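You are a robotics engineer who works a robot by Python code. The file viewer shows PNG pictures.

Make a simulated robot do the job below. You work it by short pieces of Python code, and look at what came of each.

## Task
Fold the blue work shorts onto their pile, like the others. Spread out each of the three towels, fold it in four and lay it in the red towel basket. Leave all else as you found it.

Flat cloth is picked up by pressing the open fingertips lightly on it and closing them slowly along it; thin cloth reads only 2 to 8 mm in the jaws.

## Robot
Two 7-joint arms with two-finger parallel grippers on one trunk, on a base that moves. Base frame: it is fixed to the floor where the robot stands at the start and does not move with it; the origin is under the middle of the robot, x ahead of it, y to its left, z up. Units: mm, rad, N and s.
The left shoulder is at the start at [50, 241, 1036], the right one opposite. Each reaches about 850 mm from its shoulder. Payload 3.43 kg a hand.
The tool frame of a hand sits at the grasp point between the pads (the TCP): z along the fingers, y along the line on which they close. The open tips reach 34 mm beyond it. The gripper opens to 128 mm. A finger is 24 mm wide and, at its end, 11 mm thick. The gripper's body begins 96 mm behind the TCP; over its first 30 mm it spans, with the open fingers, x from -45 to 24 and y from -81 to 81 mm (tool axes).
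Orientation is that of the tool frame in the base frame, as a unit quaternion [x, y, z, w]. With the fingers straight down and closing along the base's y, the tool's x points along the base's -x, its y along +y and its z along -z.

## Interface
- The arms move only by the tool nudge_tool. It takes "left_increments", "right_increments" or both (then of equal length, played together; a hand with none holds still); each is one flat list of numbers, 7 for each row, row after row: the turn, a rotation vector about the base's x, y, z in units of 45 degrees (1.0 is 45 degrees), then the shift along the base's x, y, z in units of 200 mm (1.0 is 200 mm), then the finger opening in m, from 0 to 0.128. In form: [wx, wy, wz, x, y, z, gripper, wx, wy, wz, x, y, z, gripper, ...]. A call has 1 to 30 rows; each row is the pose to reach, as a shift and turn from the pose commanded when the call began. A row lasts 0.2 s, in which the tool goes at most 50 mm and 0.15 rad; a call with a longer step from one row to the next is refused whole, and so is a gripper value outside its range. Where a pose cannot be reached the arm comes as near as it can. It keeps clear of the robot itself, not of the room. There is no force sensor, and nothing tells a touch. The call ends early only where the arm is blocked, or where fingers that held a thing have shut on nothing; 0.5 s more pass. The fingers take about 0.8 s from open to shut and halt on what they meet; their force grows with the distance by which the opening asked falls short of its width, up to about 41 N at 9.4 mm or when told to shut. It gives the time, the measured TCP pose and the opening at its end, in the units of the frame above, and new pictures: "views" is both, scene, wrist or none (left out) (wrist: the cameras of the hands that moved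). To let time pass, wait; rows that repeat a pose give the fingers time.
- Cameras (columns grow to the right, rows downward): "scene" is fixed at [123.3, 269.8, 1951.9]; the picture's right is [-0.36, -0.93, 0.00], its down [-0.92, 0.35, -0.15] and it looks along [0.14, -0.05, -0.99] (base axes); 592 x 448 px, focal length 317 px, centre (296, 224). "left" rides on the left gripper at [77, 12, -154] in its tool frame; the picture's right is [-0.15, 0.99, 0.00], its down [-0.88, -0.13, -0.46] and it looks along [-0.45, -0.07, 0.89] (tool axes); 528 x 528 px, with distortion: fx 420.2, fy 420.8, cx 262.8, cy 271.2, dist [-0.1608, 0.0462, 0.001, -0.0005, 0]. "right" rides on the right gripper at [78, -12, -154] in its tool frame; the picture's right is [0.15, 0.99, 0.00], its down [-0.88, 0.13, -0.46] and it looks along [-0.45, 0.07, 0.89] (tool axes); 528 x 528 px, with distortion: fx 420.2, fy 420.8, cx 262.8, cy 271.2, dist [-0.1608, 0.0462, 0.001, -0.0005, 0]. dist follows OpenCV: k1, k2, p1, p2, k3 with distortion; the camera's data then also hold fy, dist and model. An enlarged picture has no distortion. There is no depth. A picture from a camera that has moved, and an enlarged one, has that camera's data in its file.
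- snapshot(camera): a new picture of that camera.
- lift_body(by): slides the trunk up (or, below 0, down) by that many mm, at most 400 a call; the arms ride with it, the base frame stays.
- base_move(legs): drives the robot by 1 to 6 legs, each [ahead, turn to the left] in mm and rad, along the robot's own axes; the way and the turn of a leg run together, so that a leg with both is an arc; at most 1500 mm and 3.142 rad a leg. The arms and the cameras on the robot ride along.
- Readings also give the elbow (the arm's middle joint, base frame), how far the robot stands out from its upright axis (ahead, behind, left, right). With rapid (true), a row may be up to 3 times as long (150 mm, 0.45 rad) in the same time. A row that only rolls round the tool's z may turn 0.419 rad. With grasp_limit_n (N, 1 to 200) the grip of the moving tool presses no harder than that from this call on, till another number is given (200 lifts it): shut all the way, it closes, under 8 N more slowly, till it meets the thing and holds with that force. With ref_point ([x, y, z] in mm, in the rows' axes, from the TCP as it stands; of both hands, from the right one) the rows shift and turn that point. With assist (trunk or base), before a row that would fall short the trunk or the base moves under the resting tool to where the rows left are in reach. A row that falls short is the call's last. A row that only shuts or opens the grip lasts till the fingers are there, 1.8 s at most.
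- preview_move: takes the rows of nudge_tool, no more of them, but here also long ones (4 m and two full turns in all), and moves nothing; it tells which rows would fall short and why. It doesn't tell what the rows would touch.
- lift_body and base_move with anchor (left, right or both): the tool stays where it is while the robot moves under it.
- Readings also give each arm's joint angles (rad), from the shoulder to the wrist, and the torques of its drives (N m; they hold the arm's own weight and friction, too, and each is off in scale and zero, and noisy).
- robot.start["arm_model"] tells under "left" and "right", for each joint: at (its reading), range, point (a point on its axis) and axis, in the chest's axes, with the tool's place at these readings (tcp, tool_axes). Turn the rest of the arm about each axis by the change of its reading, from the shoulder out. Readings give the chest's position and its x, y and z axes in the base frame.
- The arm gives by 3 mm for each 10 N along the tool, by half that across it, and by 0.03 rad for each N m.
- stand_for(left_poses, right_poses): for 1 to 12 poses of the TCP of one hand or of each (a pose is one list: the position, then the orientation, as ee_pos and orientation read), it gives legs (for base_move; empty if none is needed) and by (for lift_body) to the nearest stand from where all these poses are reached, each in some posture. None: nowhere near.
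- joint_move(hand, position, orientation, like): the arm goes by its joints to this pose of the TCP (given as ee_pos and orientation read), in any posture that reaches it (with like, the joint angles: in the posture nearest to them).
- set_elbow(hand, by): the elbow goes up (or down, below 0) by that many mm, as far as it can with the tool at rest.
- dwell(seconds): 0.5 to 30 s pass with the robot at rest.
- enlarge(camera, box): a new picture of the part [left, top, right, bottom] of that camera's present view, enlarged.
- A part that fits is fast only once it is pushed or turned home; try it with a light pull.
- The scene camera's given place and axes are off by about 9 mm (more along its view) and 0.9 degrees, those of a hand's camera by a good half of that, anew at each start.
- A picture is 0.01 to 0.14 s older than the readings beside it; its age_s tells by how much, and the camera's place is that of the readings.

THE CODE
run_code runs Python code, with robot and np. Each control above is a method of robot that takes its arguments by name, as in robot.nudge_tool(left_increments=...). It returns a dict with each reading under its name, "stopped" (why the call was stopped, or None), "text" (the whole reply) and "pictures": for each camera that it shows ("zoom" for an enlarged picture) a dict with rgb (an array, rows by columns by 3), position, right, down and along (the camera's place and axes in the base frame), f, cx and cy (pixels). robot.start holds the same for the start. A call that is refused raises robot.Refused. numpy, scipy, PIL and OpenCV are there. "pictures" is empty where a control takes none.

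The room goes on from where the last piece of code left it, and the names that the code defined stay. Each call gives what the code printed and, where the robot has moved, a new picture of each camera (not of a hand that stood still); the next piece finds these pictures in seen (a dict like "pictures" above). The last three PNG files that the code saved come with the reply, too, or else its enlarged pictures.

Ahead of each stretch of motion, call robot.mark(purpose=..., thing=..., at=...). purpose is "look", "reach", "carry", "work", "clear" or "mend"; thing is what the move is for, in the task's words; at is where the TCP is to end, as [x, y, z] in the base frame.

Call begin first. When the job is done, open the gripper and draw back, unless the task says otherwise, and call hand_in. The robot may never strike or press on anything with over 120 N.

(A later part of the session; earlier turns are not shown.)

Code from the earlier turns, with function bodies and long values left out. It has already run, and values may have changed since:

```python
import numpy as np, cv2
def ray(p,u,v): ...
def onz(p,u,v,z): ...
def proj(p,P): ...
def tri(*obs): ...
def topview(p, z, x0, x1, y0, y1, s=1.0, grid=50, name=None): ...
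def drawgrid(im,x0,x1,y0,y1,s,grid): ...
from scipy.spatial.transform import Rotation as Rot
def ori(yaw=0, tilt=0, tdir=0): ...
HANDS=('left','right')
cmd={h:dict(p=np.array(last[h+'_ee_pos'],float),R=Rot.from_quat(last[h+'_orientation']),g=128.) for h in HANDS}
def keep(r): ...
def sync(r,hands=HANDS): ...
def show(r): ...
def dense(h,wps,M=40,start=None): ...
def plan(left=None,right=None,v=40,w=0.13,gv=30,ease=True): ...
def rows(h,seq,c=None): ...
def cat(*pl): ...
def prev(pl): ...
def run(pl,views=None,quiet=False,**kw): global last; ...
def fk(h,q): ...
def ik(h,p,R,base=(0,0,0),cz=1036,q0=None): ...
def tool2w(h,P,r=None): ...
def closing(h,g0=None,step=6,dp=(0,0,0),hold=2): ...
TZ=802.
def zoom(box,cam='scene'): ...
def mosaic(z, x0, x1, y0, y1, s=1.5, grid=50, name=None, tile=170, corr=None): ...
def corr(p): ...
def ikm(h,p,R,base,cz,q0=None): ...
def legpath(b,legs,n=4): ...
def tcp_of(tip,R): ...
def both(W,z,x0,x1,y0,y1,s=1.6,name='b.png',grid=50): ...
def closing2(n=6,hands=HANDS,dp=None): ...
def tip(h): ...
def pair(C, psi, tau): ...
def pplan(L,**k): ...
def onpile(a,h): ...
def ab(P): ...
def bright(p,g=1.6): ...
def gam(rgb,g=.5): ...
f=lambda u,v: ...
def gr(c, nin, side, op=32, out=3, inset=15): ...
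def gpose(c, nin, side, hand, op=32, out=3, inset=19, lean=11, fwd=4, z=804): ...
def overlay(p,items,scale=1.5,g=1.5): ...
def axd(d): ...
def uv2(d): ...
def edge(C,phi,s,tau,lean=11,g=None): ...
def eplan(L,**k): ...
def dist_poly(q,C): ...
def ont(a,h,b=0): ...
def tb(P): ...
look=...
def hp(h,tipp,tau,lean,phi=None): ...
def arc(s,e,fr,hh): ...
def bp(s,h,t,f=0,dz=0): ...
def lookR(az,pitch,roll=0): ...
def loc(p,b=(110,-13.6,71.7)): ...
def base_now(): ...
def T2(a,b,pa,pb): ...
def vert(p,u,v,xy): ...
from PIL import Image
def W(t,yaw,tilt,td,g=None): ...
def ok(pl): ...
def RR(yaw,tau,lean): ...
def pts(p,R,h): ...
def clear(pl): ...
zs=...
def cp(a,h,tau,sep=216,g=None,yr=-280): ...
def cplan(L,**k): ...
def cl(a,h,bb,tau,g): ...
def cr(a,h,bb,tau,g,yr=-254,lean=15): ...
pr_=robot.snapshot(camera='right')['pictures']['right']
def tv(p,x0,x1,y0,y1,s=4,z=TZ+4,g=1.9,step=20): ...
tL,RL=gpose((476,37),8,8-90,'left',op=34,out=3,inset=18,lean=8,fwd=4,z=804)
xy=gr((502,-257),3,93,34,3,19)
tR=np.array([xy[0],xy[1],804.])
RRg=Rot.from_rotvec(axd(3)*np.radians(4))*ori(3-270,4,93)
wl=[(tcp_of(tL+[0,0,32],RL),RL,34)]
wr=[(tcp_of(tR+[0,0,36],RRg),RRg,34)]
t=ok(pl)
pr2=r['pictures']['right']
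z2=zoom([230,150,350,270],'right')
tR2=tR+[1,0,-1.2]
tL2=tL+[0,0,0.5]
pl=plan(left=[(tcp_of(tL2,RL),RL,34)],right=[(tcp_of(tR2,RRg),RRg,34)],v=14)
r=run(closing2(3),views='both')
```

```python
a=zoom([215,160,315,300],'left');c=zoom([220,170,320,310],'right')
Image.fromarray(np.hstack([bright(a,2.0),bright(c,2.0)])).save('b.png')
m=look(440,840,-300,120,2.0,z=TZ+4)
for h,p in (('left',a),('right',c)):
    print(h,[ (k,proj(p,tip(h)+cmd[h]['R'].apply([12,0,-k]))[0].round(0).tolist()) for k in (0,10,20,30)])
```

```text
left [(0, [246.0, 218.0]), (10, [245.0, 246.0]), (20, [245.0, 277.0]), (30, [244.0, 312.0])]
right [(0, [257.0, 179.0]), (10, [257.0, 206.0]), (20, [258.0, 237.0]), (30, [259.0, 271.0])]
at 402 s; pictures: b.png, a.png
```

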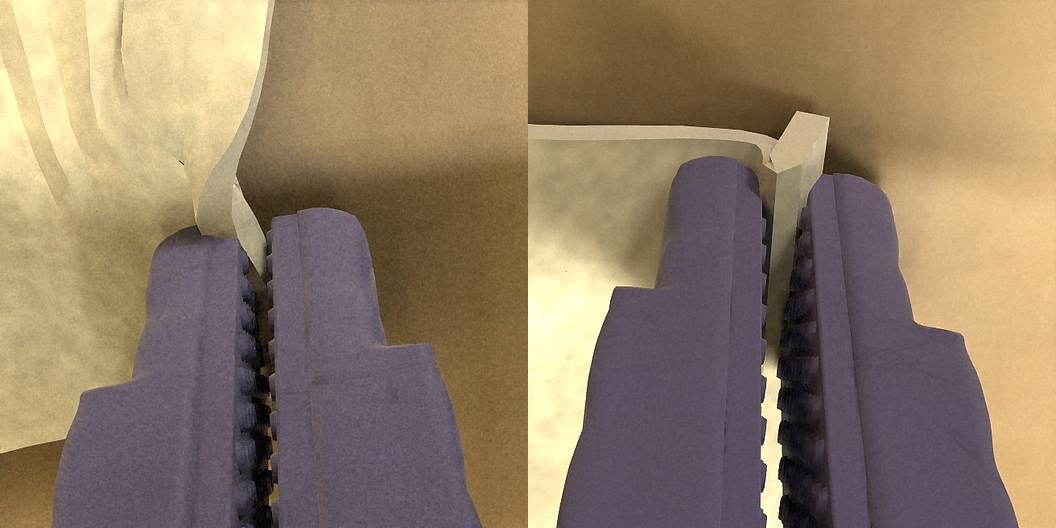

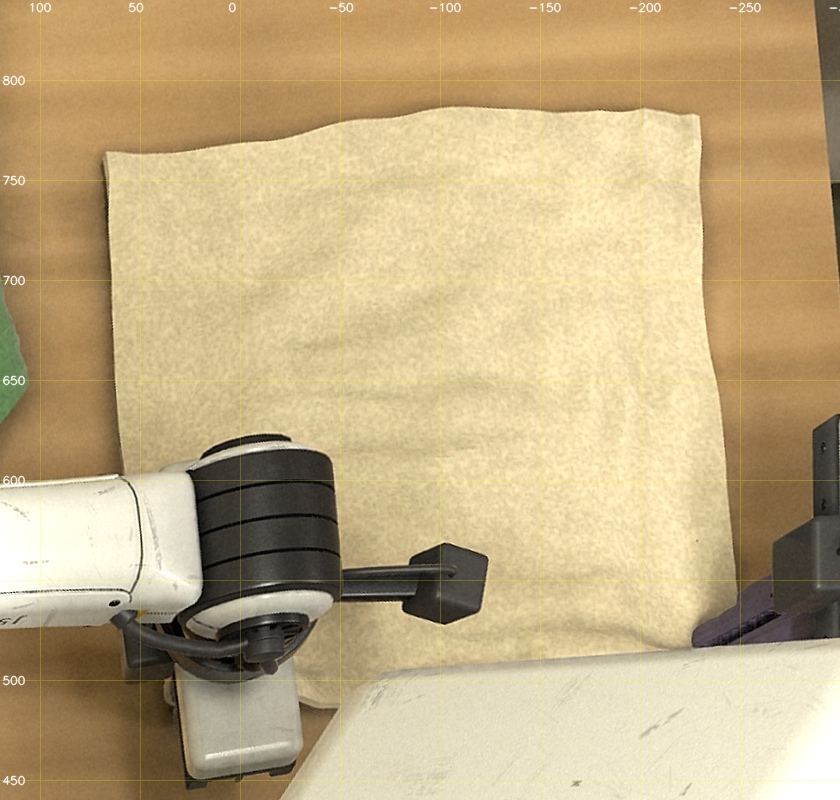

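```python
sL,sR=tip('left'),tip('right')
eL=np.array([738,50,802.]);eR=np.array([760,-209,802.])
def fl(f,h,tau,lean,g=None,e=None):
    e=eL if e is None else e
    p=sL*(1-f)+e*f;p[2]=TZ+h;R=hp('left',p,tau,lean,8-4*min(f,1))[1];return (tcp_of(p,R),R,g)
def fr(f,h,tau,lean,g=None,e=None):
    e=eR if e is None else e
    p=sR*(1-f)+e*f;p[2]=TZ+h;R=Rot.from_rotvec(axd(3)*np.radians(tau))*ori(3-270,lean,93);return (tcp_of(p,R),R,g)
A=[(.07,42),(.27,85),(.5,98),(.72,82),(.87,54),(.94,38)]
wl=[fl(f,h,4+3*f,8+6*f) for f,h in A];wr=[fr(f,h,4-2*f,4) for f,h in A]
pl=plan(left=wl+[fl(1,16,7,14),fl(1.17,26,14,14)],right=wr+[fr(1,16,2,4),fr(1.17,26,8,4)],v=20);print(ok(pl))
pl=plan(left=wl,right=wr,v=20);t=ok(pl);print(t,len(pl['left']))
if 'every row' in t:
    robot.mark(purpose='work',thing='cream towel',at=[float(x) for x in fl(1,16,7,14)[0]])
    r=run(pl,views='both')
    m=look(520,860,-300,120,2.0,z=TZ+4)
```

```text
every row is in reach
every row is in reach 16
t 405.9 stopped None
  left [718.8  55.6 870.8] err [ 0.  -0.4 -2. ] rot 0.009 grip 2.6 q [1.54, 0.1, -1.62, 0.91, -1.46, 1.26, -0.89] elb [435.0, 271.0, 1116.0]
  right [ 744.5 -213.   872.8] err [ 0.3  0.1 -1.1] rot 0.009 grip 4.3 q [1.7, 0.65, -1.87, 1.18, -1.36, 1.33, 2.17] elb [489.0, -396.0, 1153.0]
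at 406 s; pictures: scene, right, left, a.png
```

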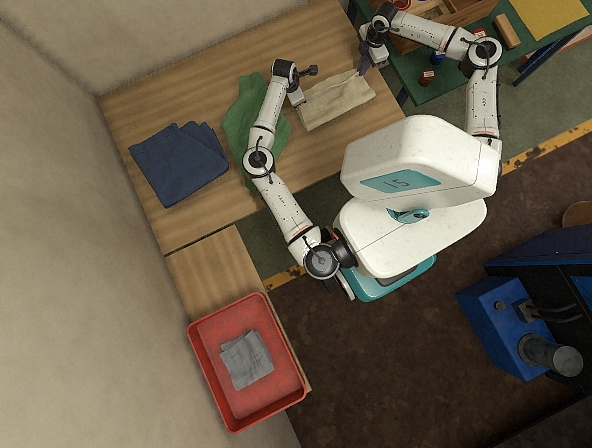

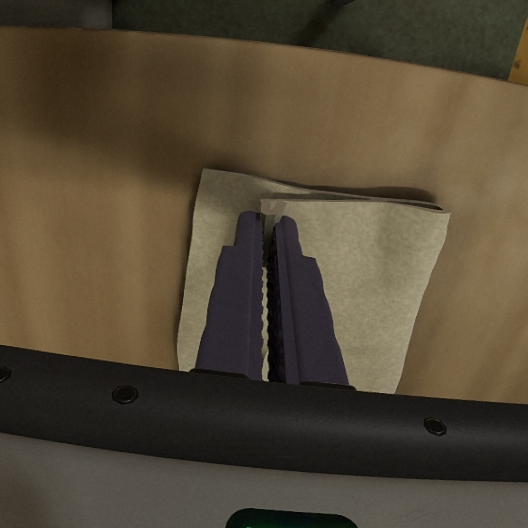

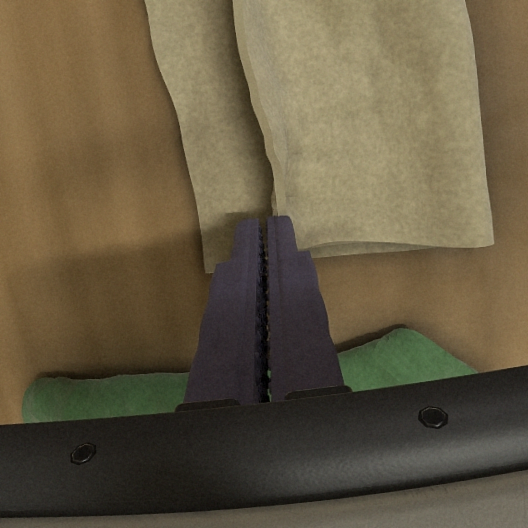

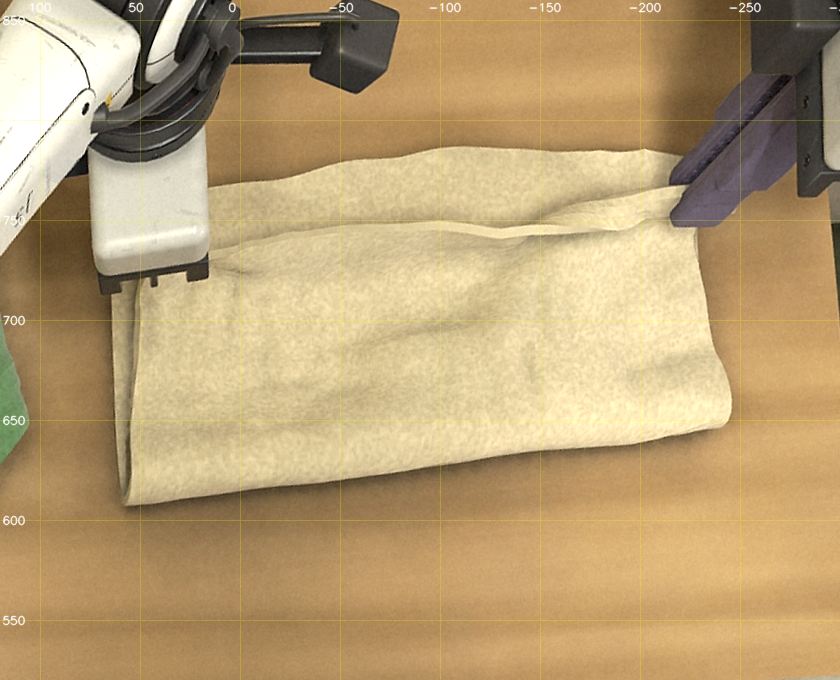

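```python
wl=[fl(.99,17,7,14),fl(.995,17,7,14,24),fl(1.15,25,13,14,26),fl(1.13,75,16,14,34)]
wr=[fr(.99,17,2,4),fr(.995,17,2,4,24),fr(1.15,25,8,4,26),fr(1.13,80,10,4,34)]
pl=plan(left=wl,right=wr,v=18,gv=12);t=ok(pl);print(t,len(pl['left']))
if 'every row' in t:
    r=run(pl,views='both')
    m=look(520,860,-300,120,2.0,z=TZ+6)
```

```text
every row is in reach 10
t 409.3 stopped None
  left [761.   61.2 907. ] err [ 0.7 -0.1 -1.7] rot 0.003 grip 34.6 q [1.59, 0.09, -1.61, 0.86, -1.51, 1.18, -0.93] elb [435.0, 268.0, 1131.0]
  right [ 786.4 -208.   914.4] err [ 0.4 -0.  -1. ] rot 0.008 grip 34.3 q [1.74, 0.61, -1.84, 1.1, -1.41, 1.31, 2.15] elb [492.0, -384.0, 1167.0]
at 409 s; pictures: scene, right, left, a.png
```

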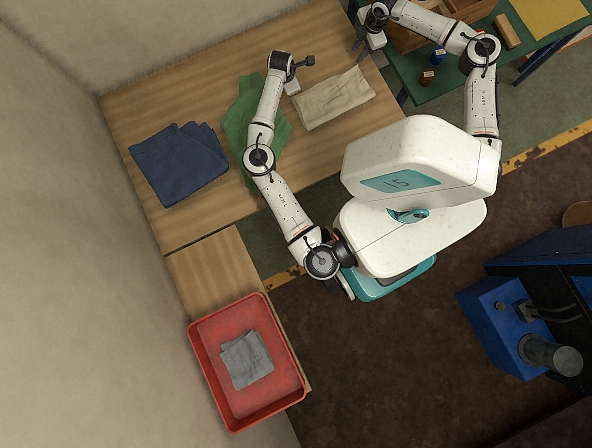

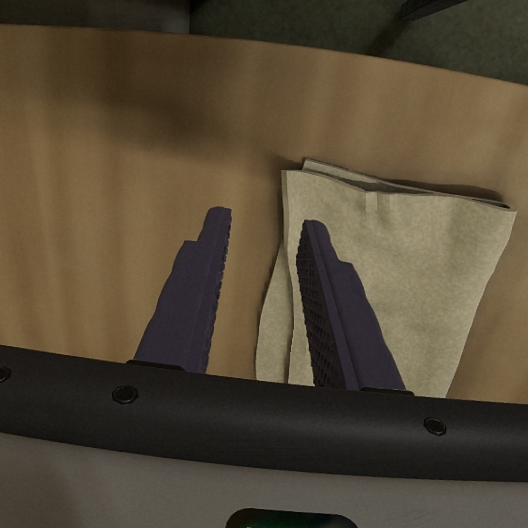

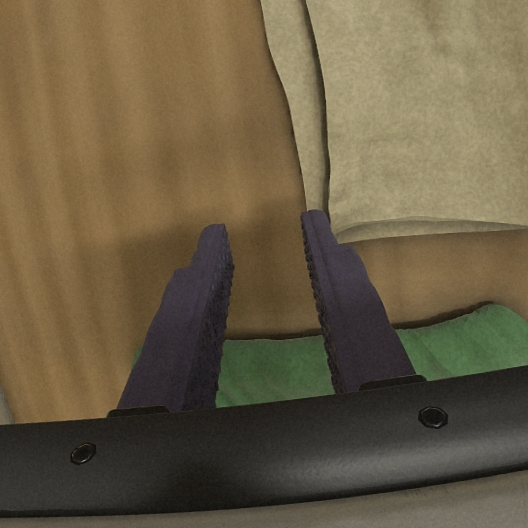

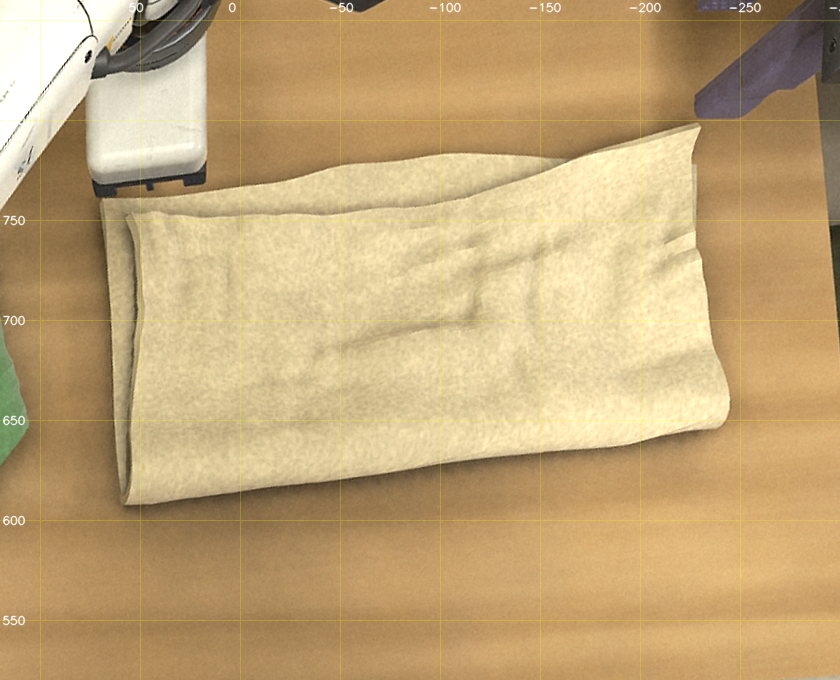

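```python
PP=np.array([700,-88,TZ+2.5]);RP=ori(186.5,3,6)
b=base_now();dth=-16
Rz=Rot.from_euler('z',-dth,degrees=True);O=np.array([122.2,-37.4,0])
print(ikm('left',tcp_of(PP,RP),RP,(b[0],b[1],b[2]+dth),1126))
pre=O+Rz.apply(PP+[0,0,62]-O);Rpre=Rz*RP
Rpk=ori(-175,20,9);ppk=np.array([540,-265,1090.])
Rmid=ori(-225,15,9)
wl=[(tcp_of((735,60,885),ori(150,8,15)),ori(150,8,15),60),(tcp_of(pre,Rpre),Rpre,92)]
wr=[((690,-235,1010),Rmid,34),(ppk,Rpk,34)]
pl=plan(left=wl,right=wr,v=40,w=0.14);t=ok(pl);print(t,len(pl['left']),min(clear(pl)))
if 'every row' in t:
    robot.mark(purpose='reach',thing='cream towel',at=[float(x) for x in tcp_of(PP,RP)])
    r=run(pl)
    r=robot.base_move(legs=[[0,float(np.radians(dth))]]);last=r;sync(r);print(r['stopped'],base_now(),tip('left'))
    p=robot.snapshot(camera='left')['pictures']['left']
    Image.fromarray(overlay(p,[(PP+[0,0,6],RP,92)])).save('b.png')
    m=look(520,860,-300,120,2.0,z=TZ+6)
```

```text
(array([ 1.6,  0. , -1.8,  0.9, -1.5,  1.4,  1.1]), 0.0016969201804131325)
every row is in reach 15 120
t 413.1 stopped None
  left [690.6  72.6 897.9] err [ 0.7  0.  -2.6] rot 0.007 grip 92.4 q [1.65, 0.02, -1.71, 0.89, -1.47, 1.49, 1.1] elb [438.0, 246.0, 1147.0]
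  right [ 540.1 -265.3 1088.7] err [ 0.1 -0.3 -1.3] rot 0.002 grip 34.3 q [2.28, 1.24, -1.65, 2.2, -1.32, 1.71, 1.05] elb [345.0, -535.0, 1204.0]
None (119.9, -36.5, -6.471169931677956) [700.2 -85.3 864.6]
at 414 s; pictures: scene, right, left, b.png, a.png
```

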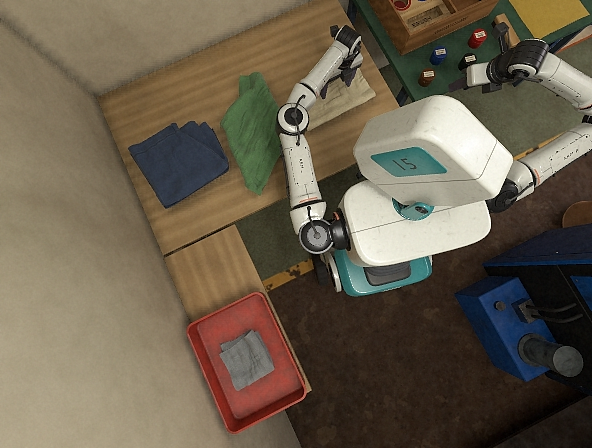

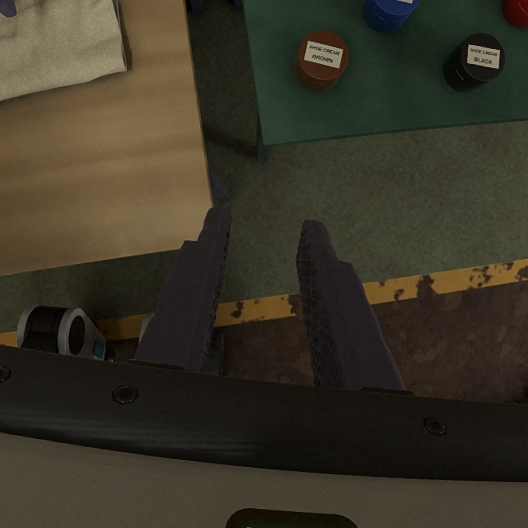

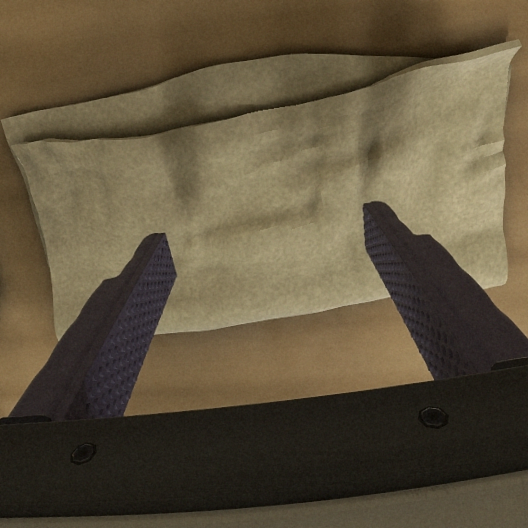

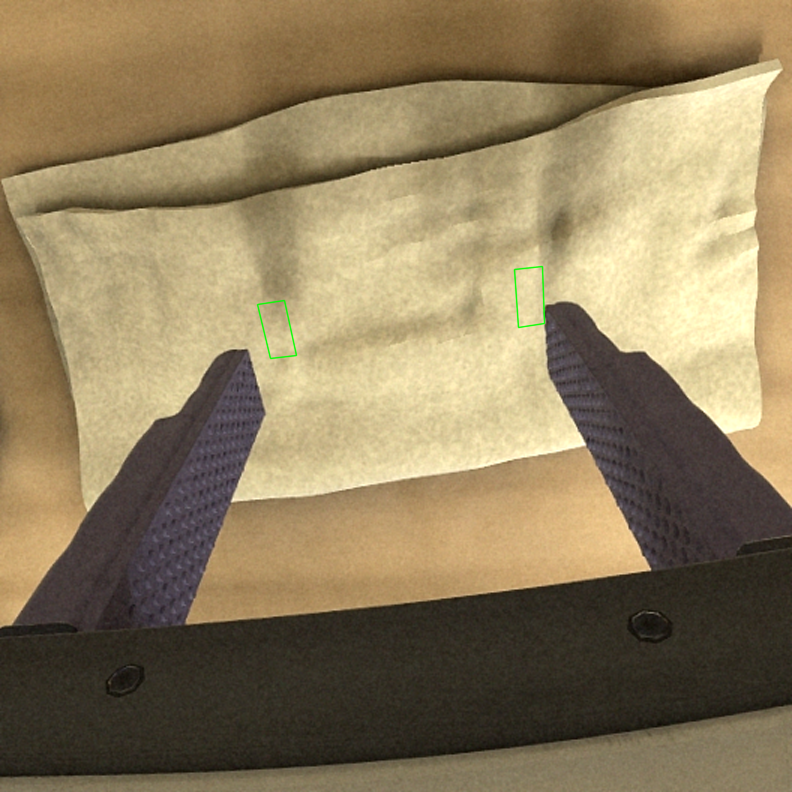

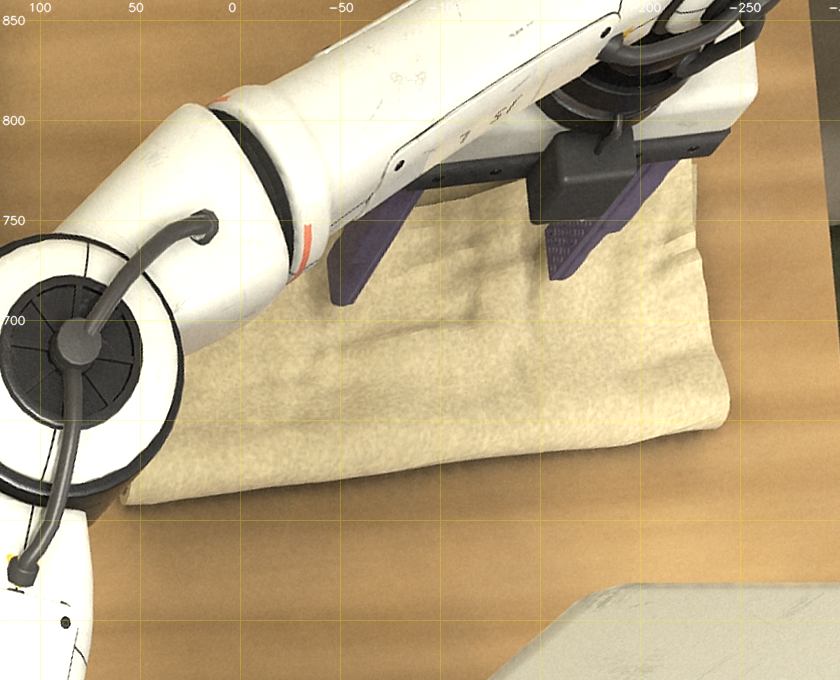

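```python
P={n:onz(p,u,v,z) for n,u,v,z in [('LL',2,120,807),('LU',11,144,814),('NL',57,337,808),('NR',507,285,810),('RU',519,42,818)]}
for k,v in P.items(): print(k,v.round(0))
fl_=(P['LL']+P['LU'])/2;fr_=(P['RU']+np.array([780,-227,806]))/2
mf=(fl_+fr_)/2;mn=(P['NL']+P['NR'])/2
print(mf,mn,(mf+mn)/2,np.degrees(np.arctan2(*(mf-mn)[[1,0]])),np.degrees(np.arctan2(*(fl_-fr_)[[1,0]]))-90,np.degrees(np.arctan2(*(P['NL']-P['NR'])[[1,0]]))-90)
```

```text
LL [760.  71. 807.]
LU [746.  64. 814.]
NL [607.  68. 808.]
NR [ 645. -251.  810.]
RU [ 795. -226.  818.]
[770.3 -79.6 811.2] [626.1 -91.7 809. ] [698.2 -85.6 810.1] 4.792337102048291 6.650970392860955 6.6443222232574755
at 414 s; pictures: none, as the robot has not moved
```

```python
PP=np.array([699,-86,TZ+3.0]);RP=ori(186,2,6)
pl=plan(left=[(tcp_of(PP,RP),RP,92)],v=16);print(ok(pl))
r=run(pl)
r=run(closing2(5,hands=('left',)),views='both')
```

```text
every row is in reach
t 415.8 stopped None
  left [698.1 -86.2 841.8] err [ 0.3 -0.1  2.8] rot 0.004 grip 92.4 q [1.55, 0.01, -1.74, 0.86, -1.51, 1.41, 1.07] elb [503.0, 145.0, 1117.0]
  right [ 461.9 -370.1 1089. ] err [-0.9 -0.4  0.2] rot 0.003 grip 34.3 q [2.28, 1.23, -1.65, 2.2, -1.32, 1.71, 1.05] elb [202.0, -577.0, 1204.0]
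t 421.0 stopped None
  left [698.2 -86.9 842.6] err [ 0.4 -0.8  3.6] rot 0.005 grip 11.9 q [1.55, 0.01, -1.74, 0.86, -1.5, 1.41, 1.06] elb [503.0, 145.0, 1117.0]
  right [ 461.8 -370.2 1088.9] err [-1.  -0.5  0.1] rot 0.003 grip 34.3 q [2.28, 1.23, -1.65, 2.2, -1.32, 1.71, 1.05] elb [202.0, -577.0, 1204.0]
at 421 s; pictures: scene, left
```

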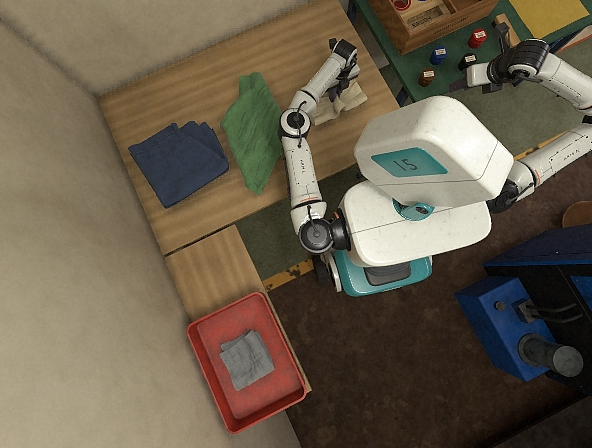

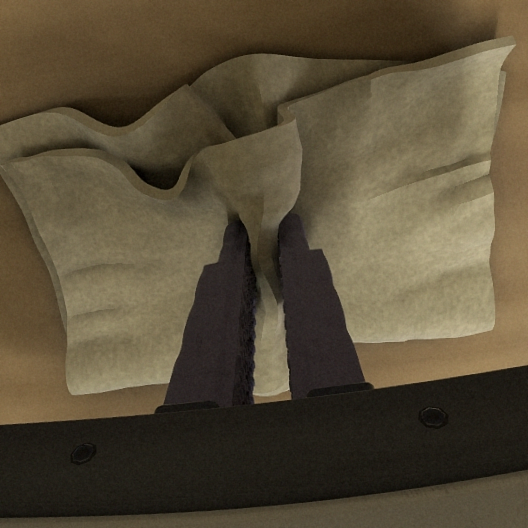

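```python
Rc=ori(198.5,2,6)
wl=[((697,-84,900),RP,0),((675,-50,990),ori(190,2,6),0),((612,38,1060),Rc,0)]
pl=plan(left=wl,v=30);print(ok(pl))
robot.mark(purpose='carry',thing='cream towel',at=[float(x) for x in bp(-40,30,33)[0]])
r=run(pl,views='both')
zs=zoom([270,70,370,160]);Image.fromarray(bright(zs,1.3)).save('a.png')
m=look(-300,150,380,720,2.0,z=815,name='b.png')
```

```text
every row is in reach
Traceback (most recent call last):
  File "code143", line 4, in <module>
    robot.mark(purpose='carry',thing='cream towel',at=[float(x) for x in bp(-40,30,33)[0]])
                                                                         ~~^^^^^^^^^^^
  File "code90", line 4, in bp
    R=ori(275,t,5);return tcp_of(BC+E*s+F*f+[0,0,h+dz],R),R
                                        ~^~
TypeError: unsupported operand type(s) for *: 'dict' and 'int'
at 421 s; pictures: scene
```

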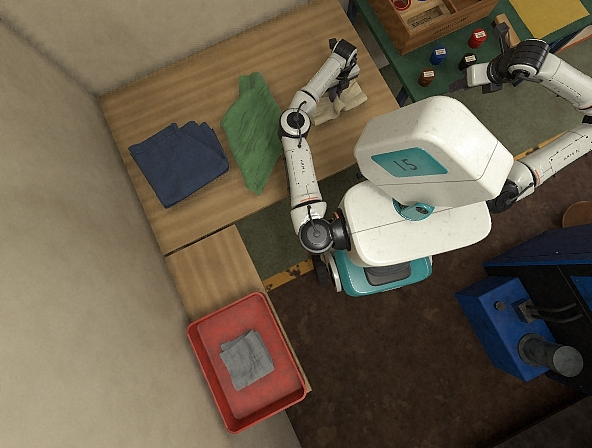

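```python
BC=np.array([-80,542,805.])
def bp(s,h,t,f=0,dz=0,yaw=275):
    R=ori(yaw,t,5);return tcp_of(BC+uv2(5)*s+uv2(95)*f+[0,0,h+dz],R),R
robot.mark(purpose='carry',thing='cream towel',at=[float(x) for x in bp(30,40,-30)[0]])
r=run(pl,views='both')
zs=zoom([270,70,370,160]);Image.fromarray(bright(zs,1.3)).save('a.png')
m=look(-300,150,380,720,2.0,z=815,name='b.png')
```

```text
t 423.5 stopped None
  left [ 611.3   38.1 1060.2] err [-0.7  0.1  0.2] rot 0.006 grip 11.6 q [1.94, 0.51, -1.56, 1.53, -1.28, 1.76, 1.48] elb [471.0, 300.0, 1229.0]
  right [ 462.4 -370.2 1088.7] err [-0.4 -0.5 -0.1] rot 0.002 grip 34.3 q [2.28, 1.24, -1.65, 2.2, -1.32, 1.71, 1.05] elb [202.0, -577.0, 1204.0]
at 425 s; pictures: scene, left, a.png, b.png
```

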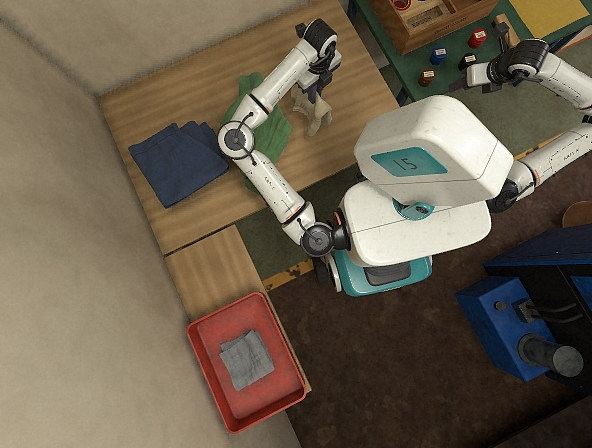

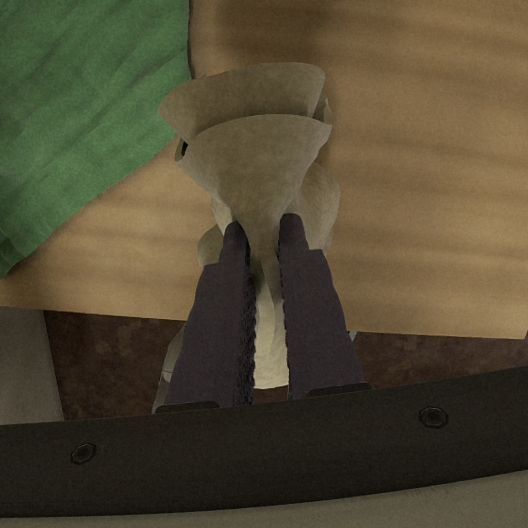

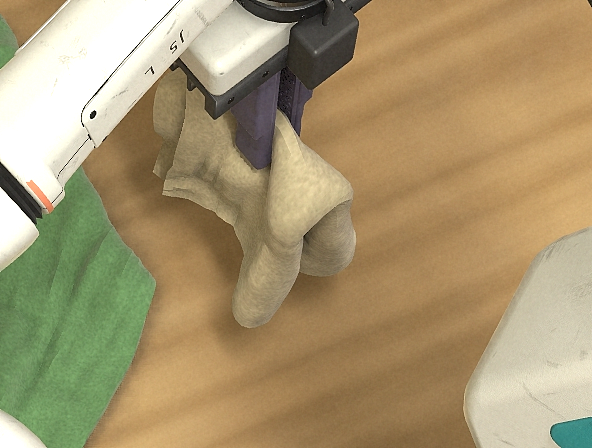

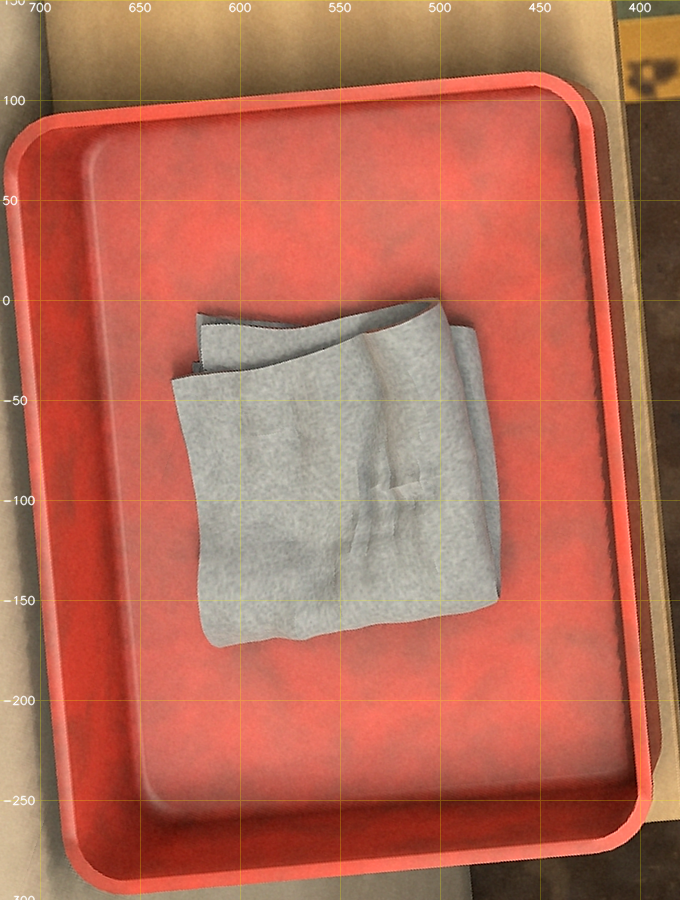

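```python
r=robot.base_move(legs=[[0,float(np.radians(76))]]);last=r;sync(r);print(r['stopped'],base_now(),tip('left'))
path=[(-90,215,-8),(-102,172,-17),(-100,128,-24),(-74,106,-28),(-37,84,-30),(6,59,-32),(42,40,-33)]
wl=[bp(s,h,t,f=4)+(0,) for s,h,t in path]
relb=[bp(43,45,-33,f=4)+(36,),bp(74,66,-31,f=4)+(36,),bp(94,105,-28,f=4)+(36,),bp(97,190,-18,f=4)+(36,)]
print(ok(plan(left=wl+relb,v=25)))
zs=zoom([170,260,310,400]);Image.fromarray(bright(zs,1.3)).save('a.png')
```

```text
None (119.8, -37.0, 69.79268523243704) [ 164.5  459.7 1026. ]
every row is in reach
at 430 s; pictures: scene, right, left, a.png
```

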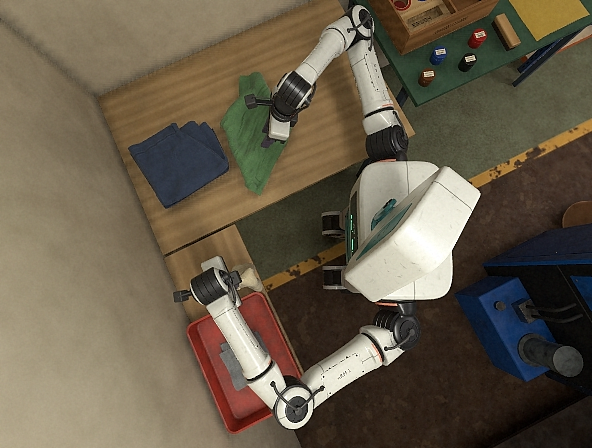

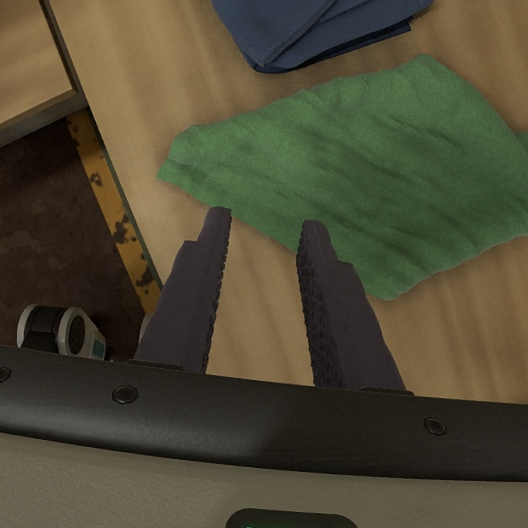

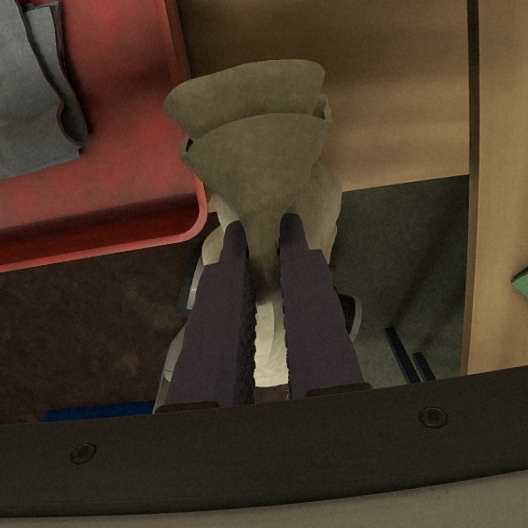

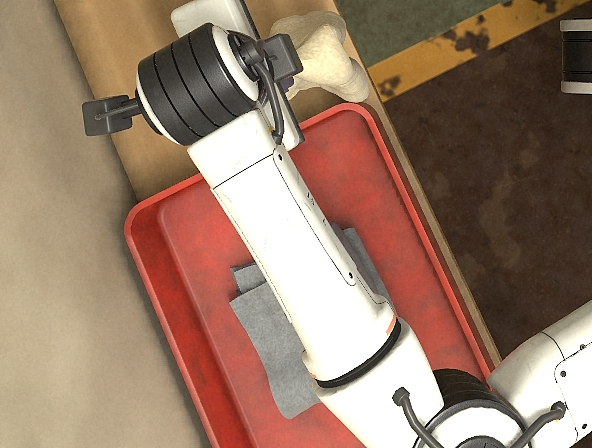

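```python
wl=[bp(60,222,0,f=-20)+(0,)]+[bp(s,h,t,f=4)+(0,) for s,h,t in [(-70,208,-8)]+path[1:]]
pl=plan(left=wl,v=26);t=ok(pl);print(t,len(pl['left']))
if 'every row' in t:
    r=run(pl,views='both')
    m=look(-300,150,380,720,2.0,z=825,name='b.png')
```

```text
every row is in reach 24
t 436.7 stopped None
  left [-20.7 551.4 874.1] err [-0.6  0.1  0.6] rot 0.004 grip 11.2 q [1.69, 0.55, -1.96, 1.29, -1.62, 1.81, 1.13] elb [-134.0, 400.0, 1151.0]
  right [ 524.4  217.  1088.5] err [-0.2  0.1  0. ] rot 0.000 grip 34.3 q [2.28, 1.23, -1.65, 2.2, -1.32, 1.71, 1.05] elb [664.0, -85.0, 1204.0]
at 437 s; pictures: scene, left, b.png
```

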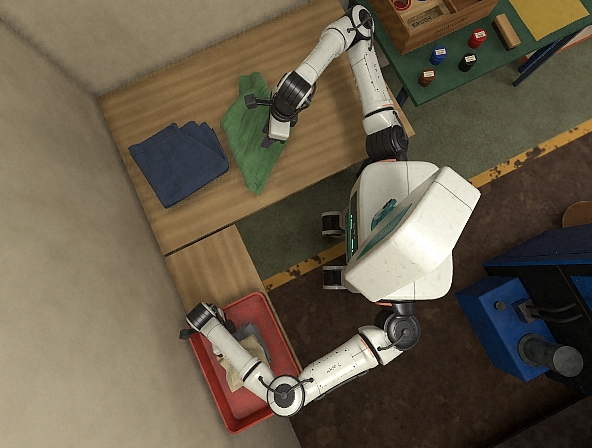

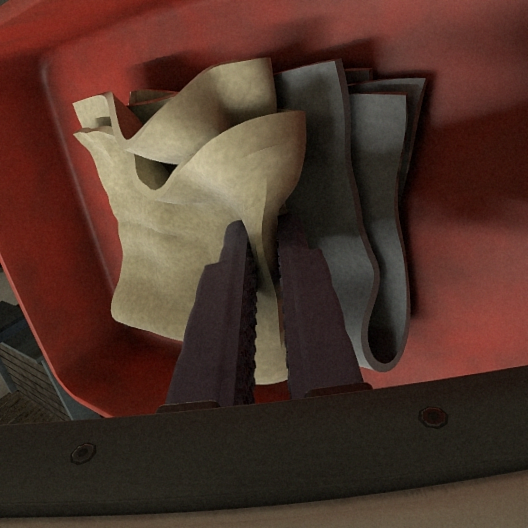

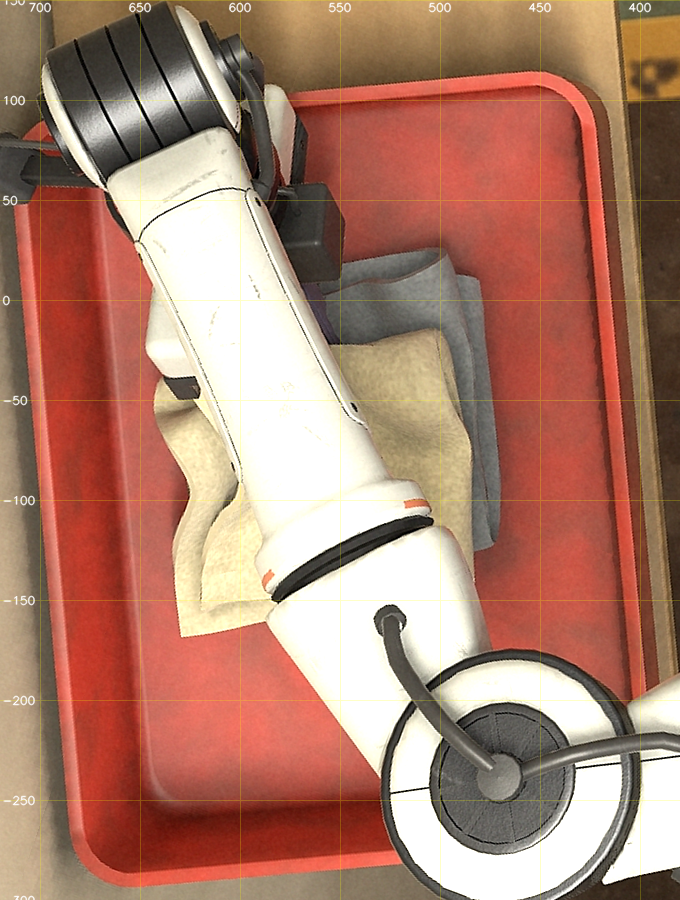

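```python
relb=[bp(44,44,-33,f=4)+(36,),bp(78,64,-31,f=4)+(38,),bp(98,104,-27,f=4)+(38,),bp(130,200,-12,f=-25)+(36,)]
pl=plan(left=relb,v=24,gv=12);t=ok(pl);print(t,len(pl['left']))
if 'every row' in t:
    robot.mark(purpose='clear',thing='cream towel',at=[float(x) for x in relb[-1][0]])
    r=run(pl,views='both')
    m=look(-300,150,380,720,2.0,z=830,name='b.png')
```

```text
every row is in reach 12
t 439.6 stopped None
  left [  58.2  529.  1039. ] err [-0.5 -0.   0.7] rot 0.004 grip 37.6 q [2.03, 0.57, -1.84, 1.34, -1.28, 1.84, 1.16] elb [-148.0, 376.0, 1241.0]
  right [ 524.6  217.1 1088.4] err [ 0.   0.2 -0.1] rot 0.000 grip 34.3 q [2.28, 1.23, -1.65, 2.2, -1.32, 1.71, 1.05] elb [664.0, -85.0, 1203.0]
at 440 s; pictures: scene, left, b.png
```

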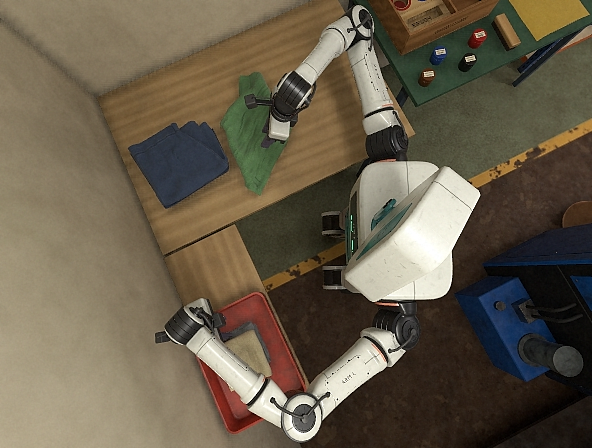

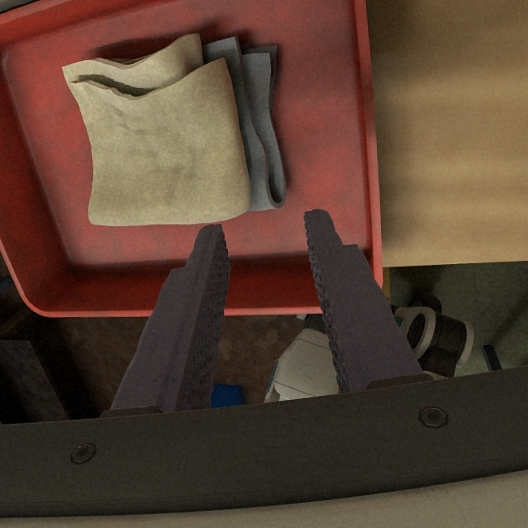

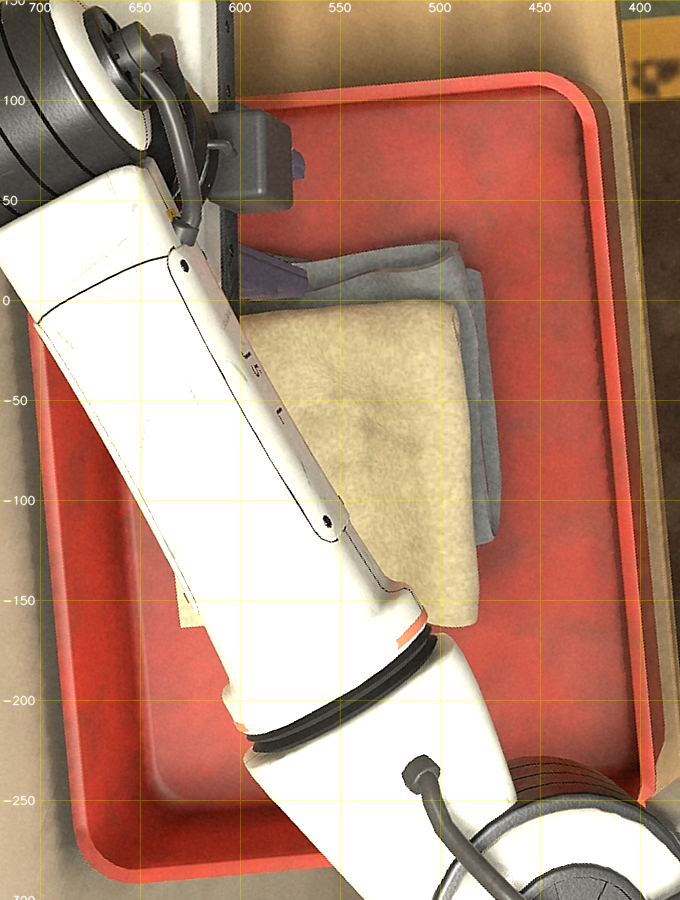

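```python
a=zoom([40,10,300,250],'left');Image.fromarray(cv2.resize(bright(a,1.5),None,fx=1.5,fy=1.5,interpolation=cv2.INTER_CUBIC)).save('a.png')
c=zoom([140,30,528,330],'right');Image.fromarray(cv2.resize(bright(c,1.8),None,fx=1.8,fy=1.8,interpolation=cv2.INTER_CUBIC)).save('b.png')
pg=robot.snapshot(camera='right')['pictures']['right']
k=zoom([145,110,245,210],'right');Image.fromarray(bright(k,1.9)).save('c.png')
for n,u,v in (('K',157,177),('K2',173,137),('K3',195,125),('E',390,299),('far-left',427,56)): print(n,onz(pg,u,v,807).round(0))
```

```text
K [441. 310. 807.]
K2 [470. 346. 807.]
K3 [496. 351. 807.]
E [649. 111. 807.]
far-left [761. 358. 807.]
at 440 s; pictures: a.png, b.png, c.png
```

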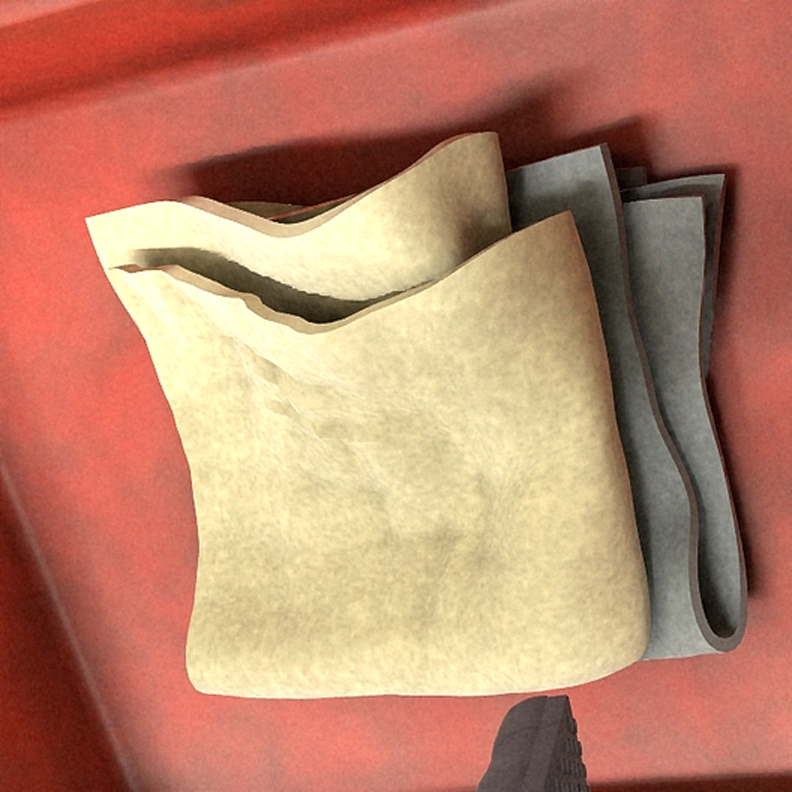

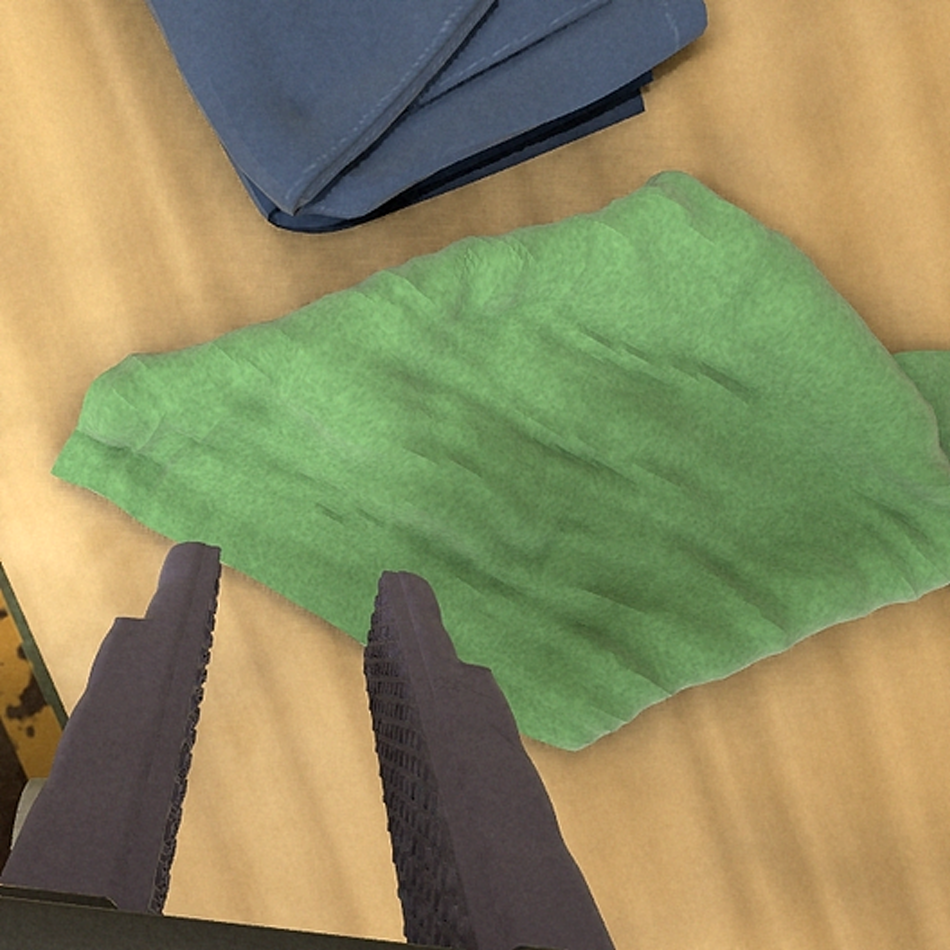

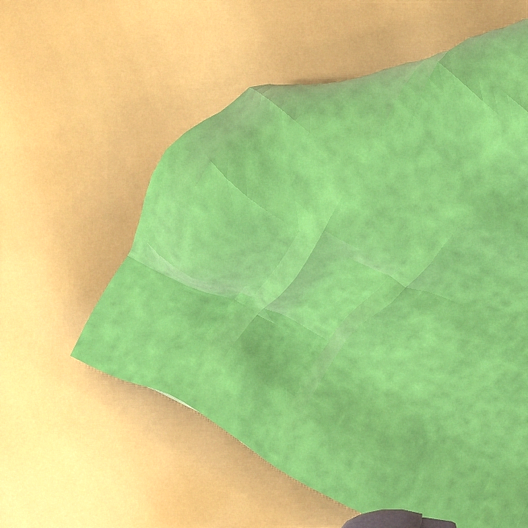

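```python
Kc=np.array([441,310.]);nin=46.3;e1=uv2(nin-90)[:2];e2=uv2(nin)[:2]
tL,RL=gpose(Kc,nin,nin-90,'left',op=36,out=3,inset=19,lean=6,fwd=4,z=804)
tR,RRg=gpose(Kc+e1*274,nin,nin+90,'right',op=36,out=3,inset=19,lean=8,fwd=4,z=804)
print(tL,tR)
b=base_now();HD=14
for h,t_,R in (('left',tL,RL),('right',tR,RRg)): print(h,ikm(h,tcp_of(t_,R),R,(b[0],b[1],HD),1126))
O=np.array([122.2,-37.4,0]);dth=HD-b[2];Rz=Rot.from_euler('z',-dth,degrees=True)
def pre(t_,R,dz): return (O+Rz.apply(tcp_of(t_+[0,0,dz],R)-O),Rz*R,36)
pl=plan(left=[pre(tL,RL,125)],right=[((420,370,1040),ori(-50,12,70),36),pre(tR,RRg,125)][1:],v=40,w=0.14);t=ok(pl);print(t,len(pl['left']),clear(pl))
print(pre(tL,RL,125)[0],pre(tR,RRg,125)[0])
for h in HANDS:
    q=np.array(last[h+'_joint angles'])
    for s in pl[h]: q,e=ik(h,s[0],s[1],b,1126,q)
    print(h,q.round(2),e)
```

```text
[465.1 307.7 804. ] [635.7 144.7 804. ]
left (array([ 1.8,  1. , -2. ,  2.1, -1.7,  1.2,  0. ]), 0.0010747366050094752)
right (array([ 1.5, -0. , -1.7,  0.9, -1.4,  1.3, -1.2]), 0.0035821458232740563)
every row is in reach 17 [358, 335, 314, 296, 281, 261, 234, 210, 190, 173, 161, 142, 121, 103, 90, 81, 80]
[ 26.5 437.1 962.7] [265.4 488.4 962.6]
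left [ 1.9  1.1 -1.8  2.1 -1.4  1.5 -0. ] 3.0281909720293796e-05
right [ 1.7  0.  -1.6  0.9 -1.3  1.5 -1.2] 0.00019329039383921942
at 440 s; pictures: scene
```

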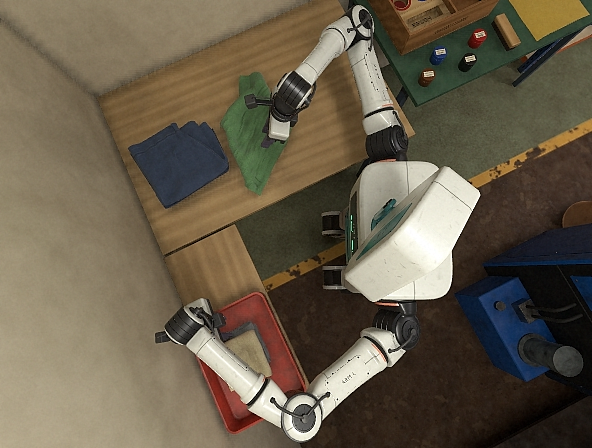

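```python
robot.mark(purpose='reach',thing='green towel',at=[float(x) for x in tcp_of(tL,RL)])
r=run(pl)
r=robot.base_move(legs=[[0,float(np.radians(dth))]]);last=r;sync(r);print(r['stopped'],base_now(),tip('left'),tip('right'))
pL=robot.snapshot(camera='left')['pictures']['left'];pR=robot.snapshot(camera='right')['pictures']['right']
Image.fromarray(np.hstack([overlay(pL,[(tL,RL,36)]),overlay(pR,[(tR,RRg,36)])])).save('a.png')
m=look(-300,150,380,720,2.0,z=830,name='b.png')
```

```text
t 443.5 stopped None
  left [ 25.9 437.2 963.7] err [-0.6  0.1  1. ] rot 0.003 grip 37.6 q [1.92, 1.07, -1.73, 2.08, -1.42, 1.51, -0.02] elb [-282.0, 331.0, 1179.0]
  right [265.9 489.1 962.5] err [ 0.5  0.7 -0.1] rot 0.003 grip 34.3 q [1.73, 0.0, -1.61, 0.95, -1.31, 1.51, -1.2] elb [451.0, 221.0, 1175.0]
None (119.7, -36.8, 14.714399932300479) [459.4 310.7 929.6] [632.3 149.1 928.5]
at 446 s; pictures: scene, right, left, a.png, b.png
```

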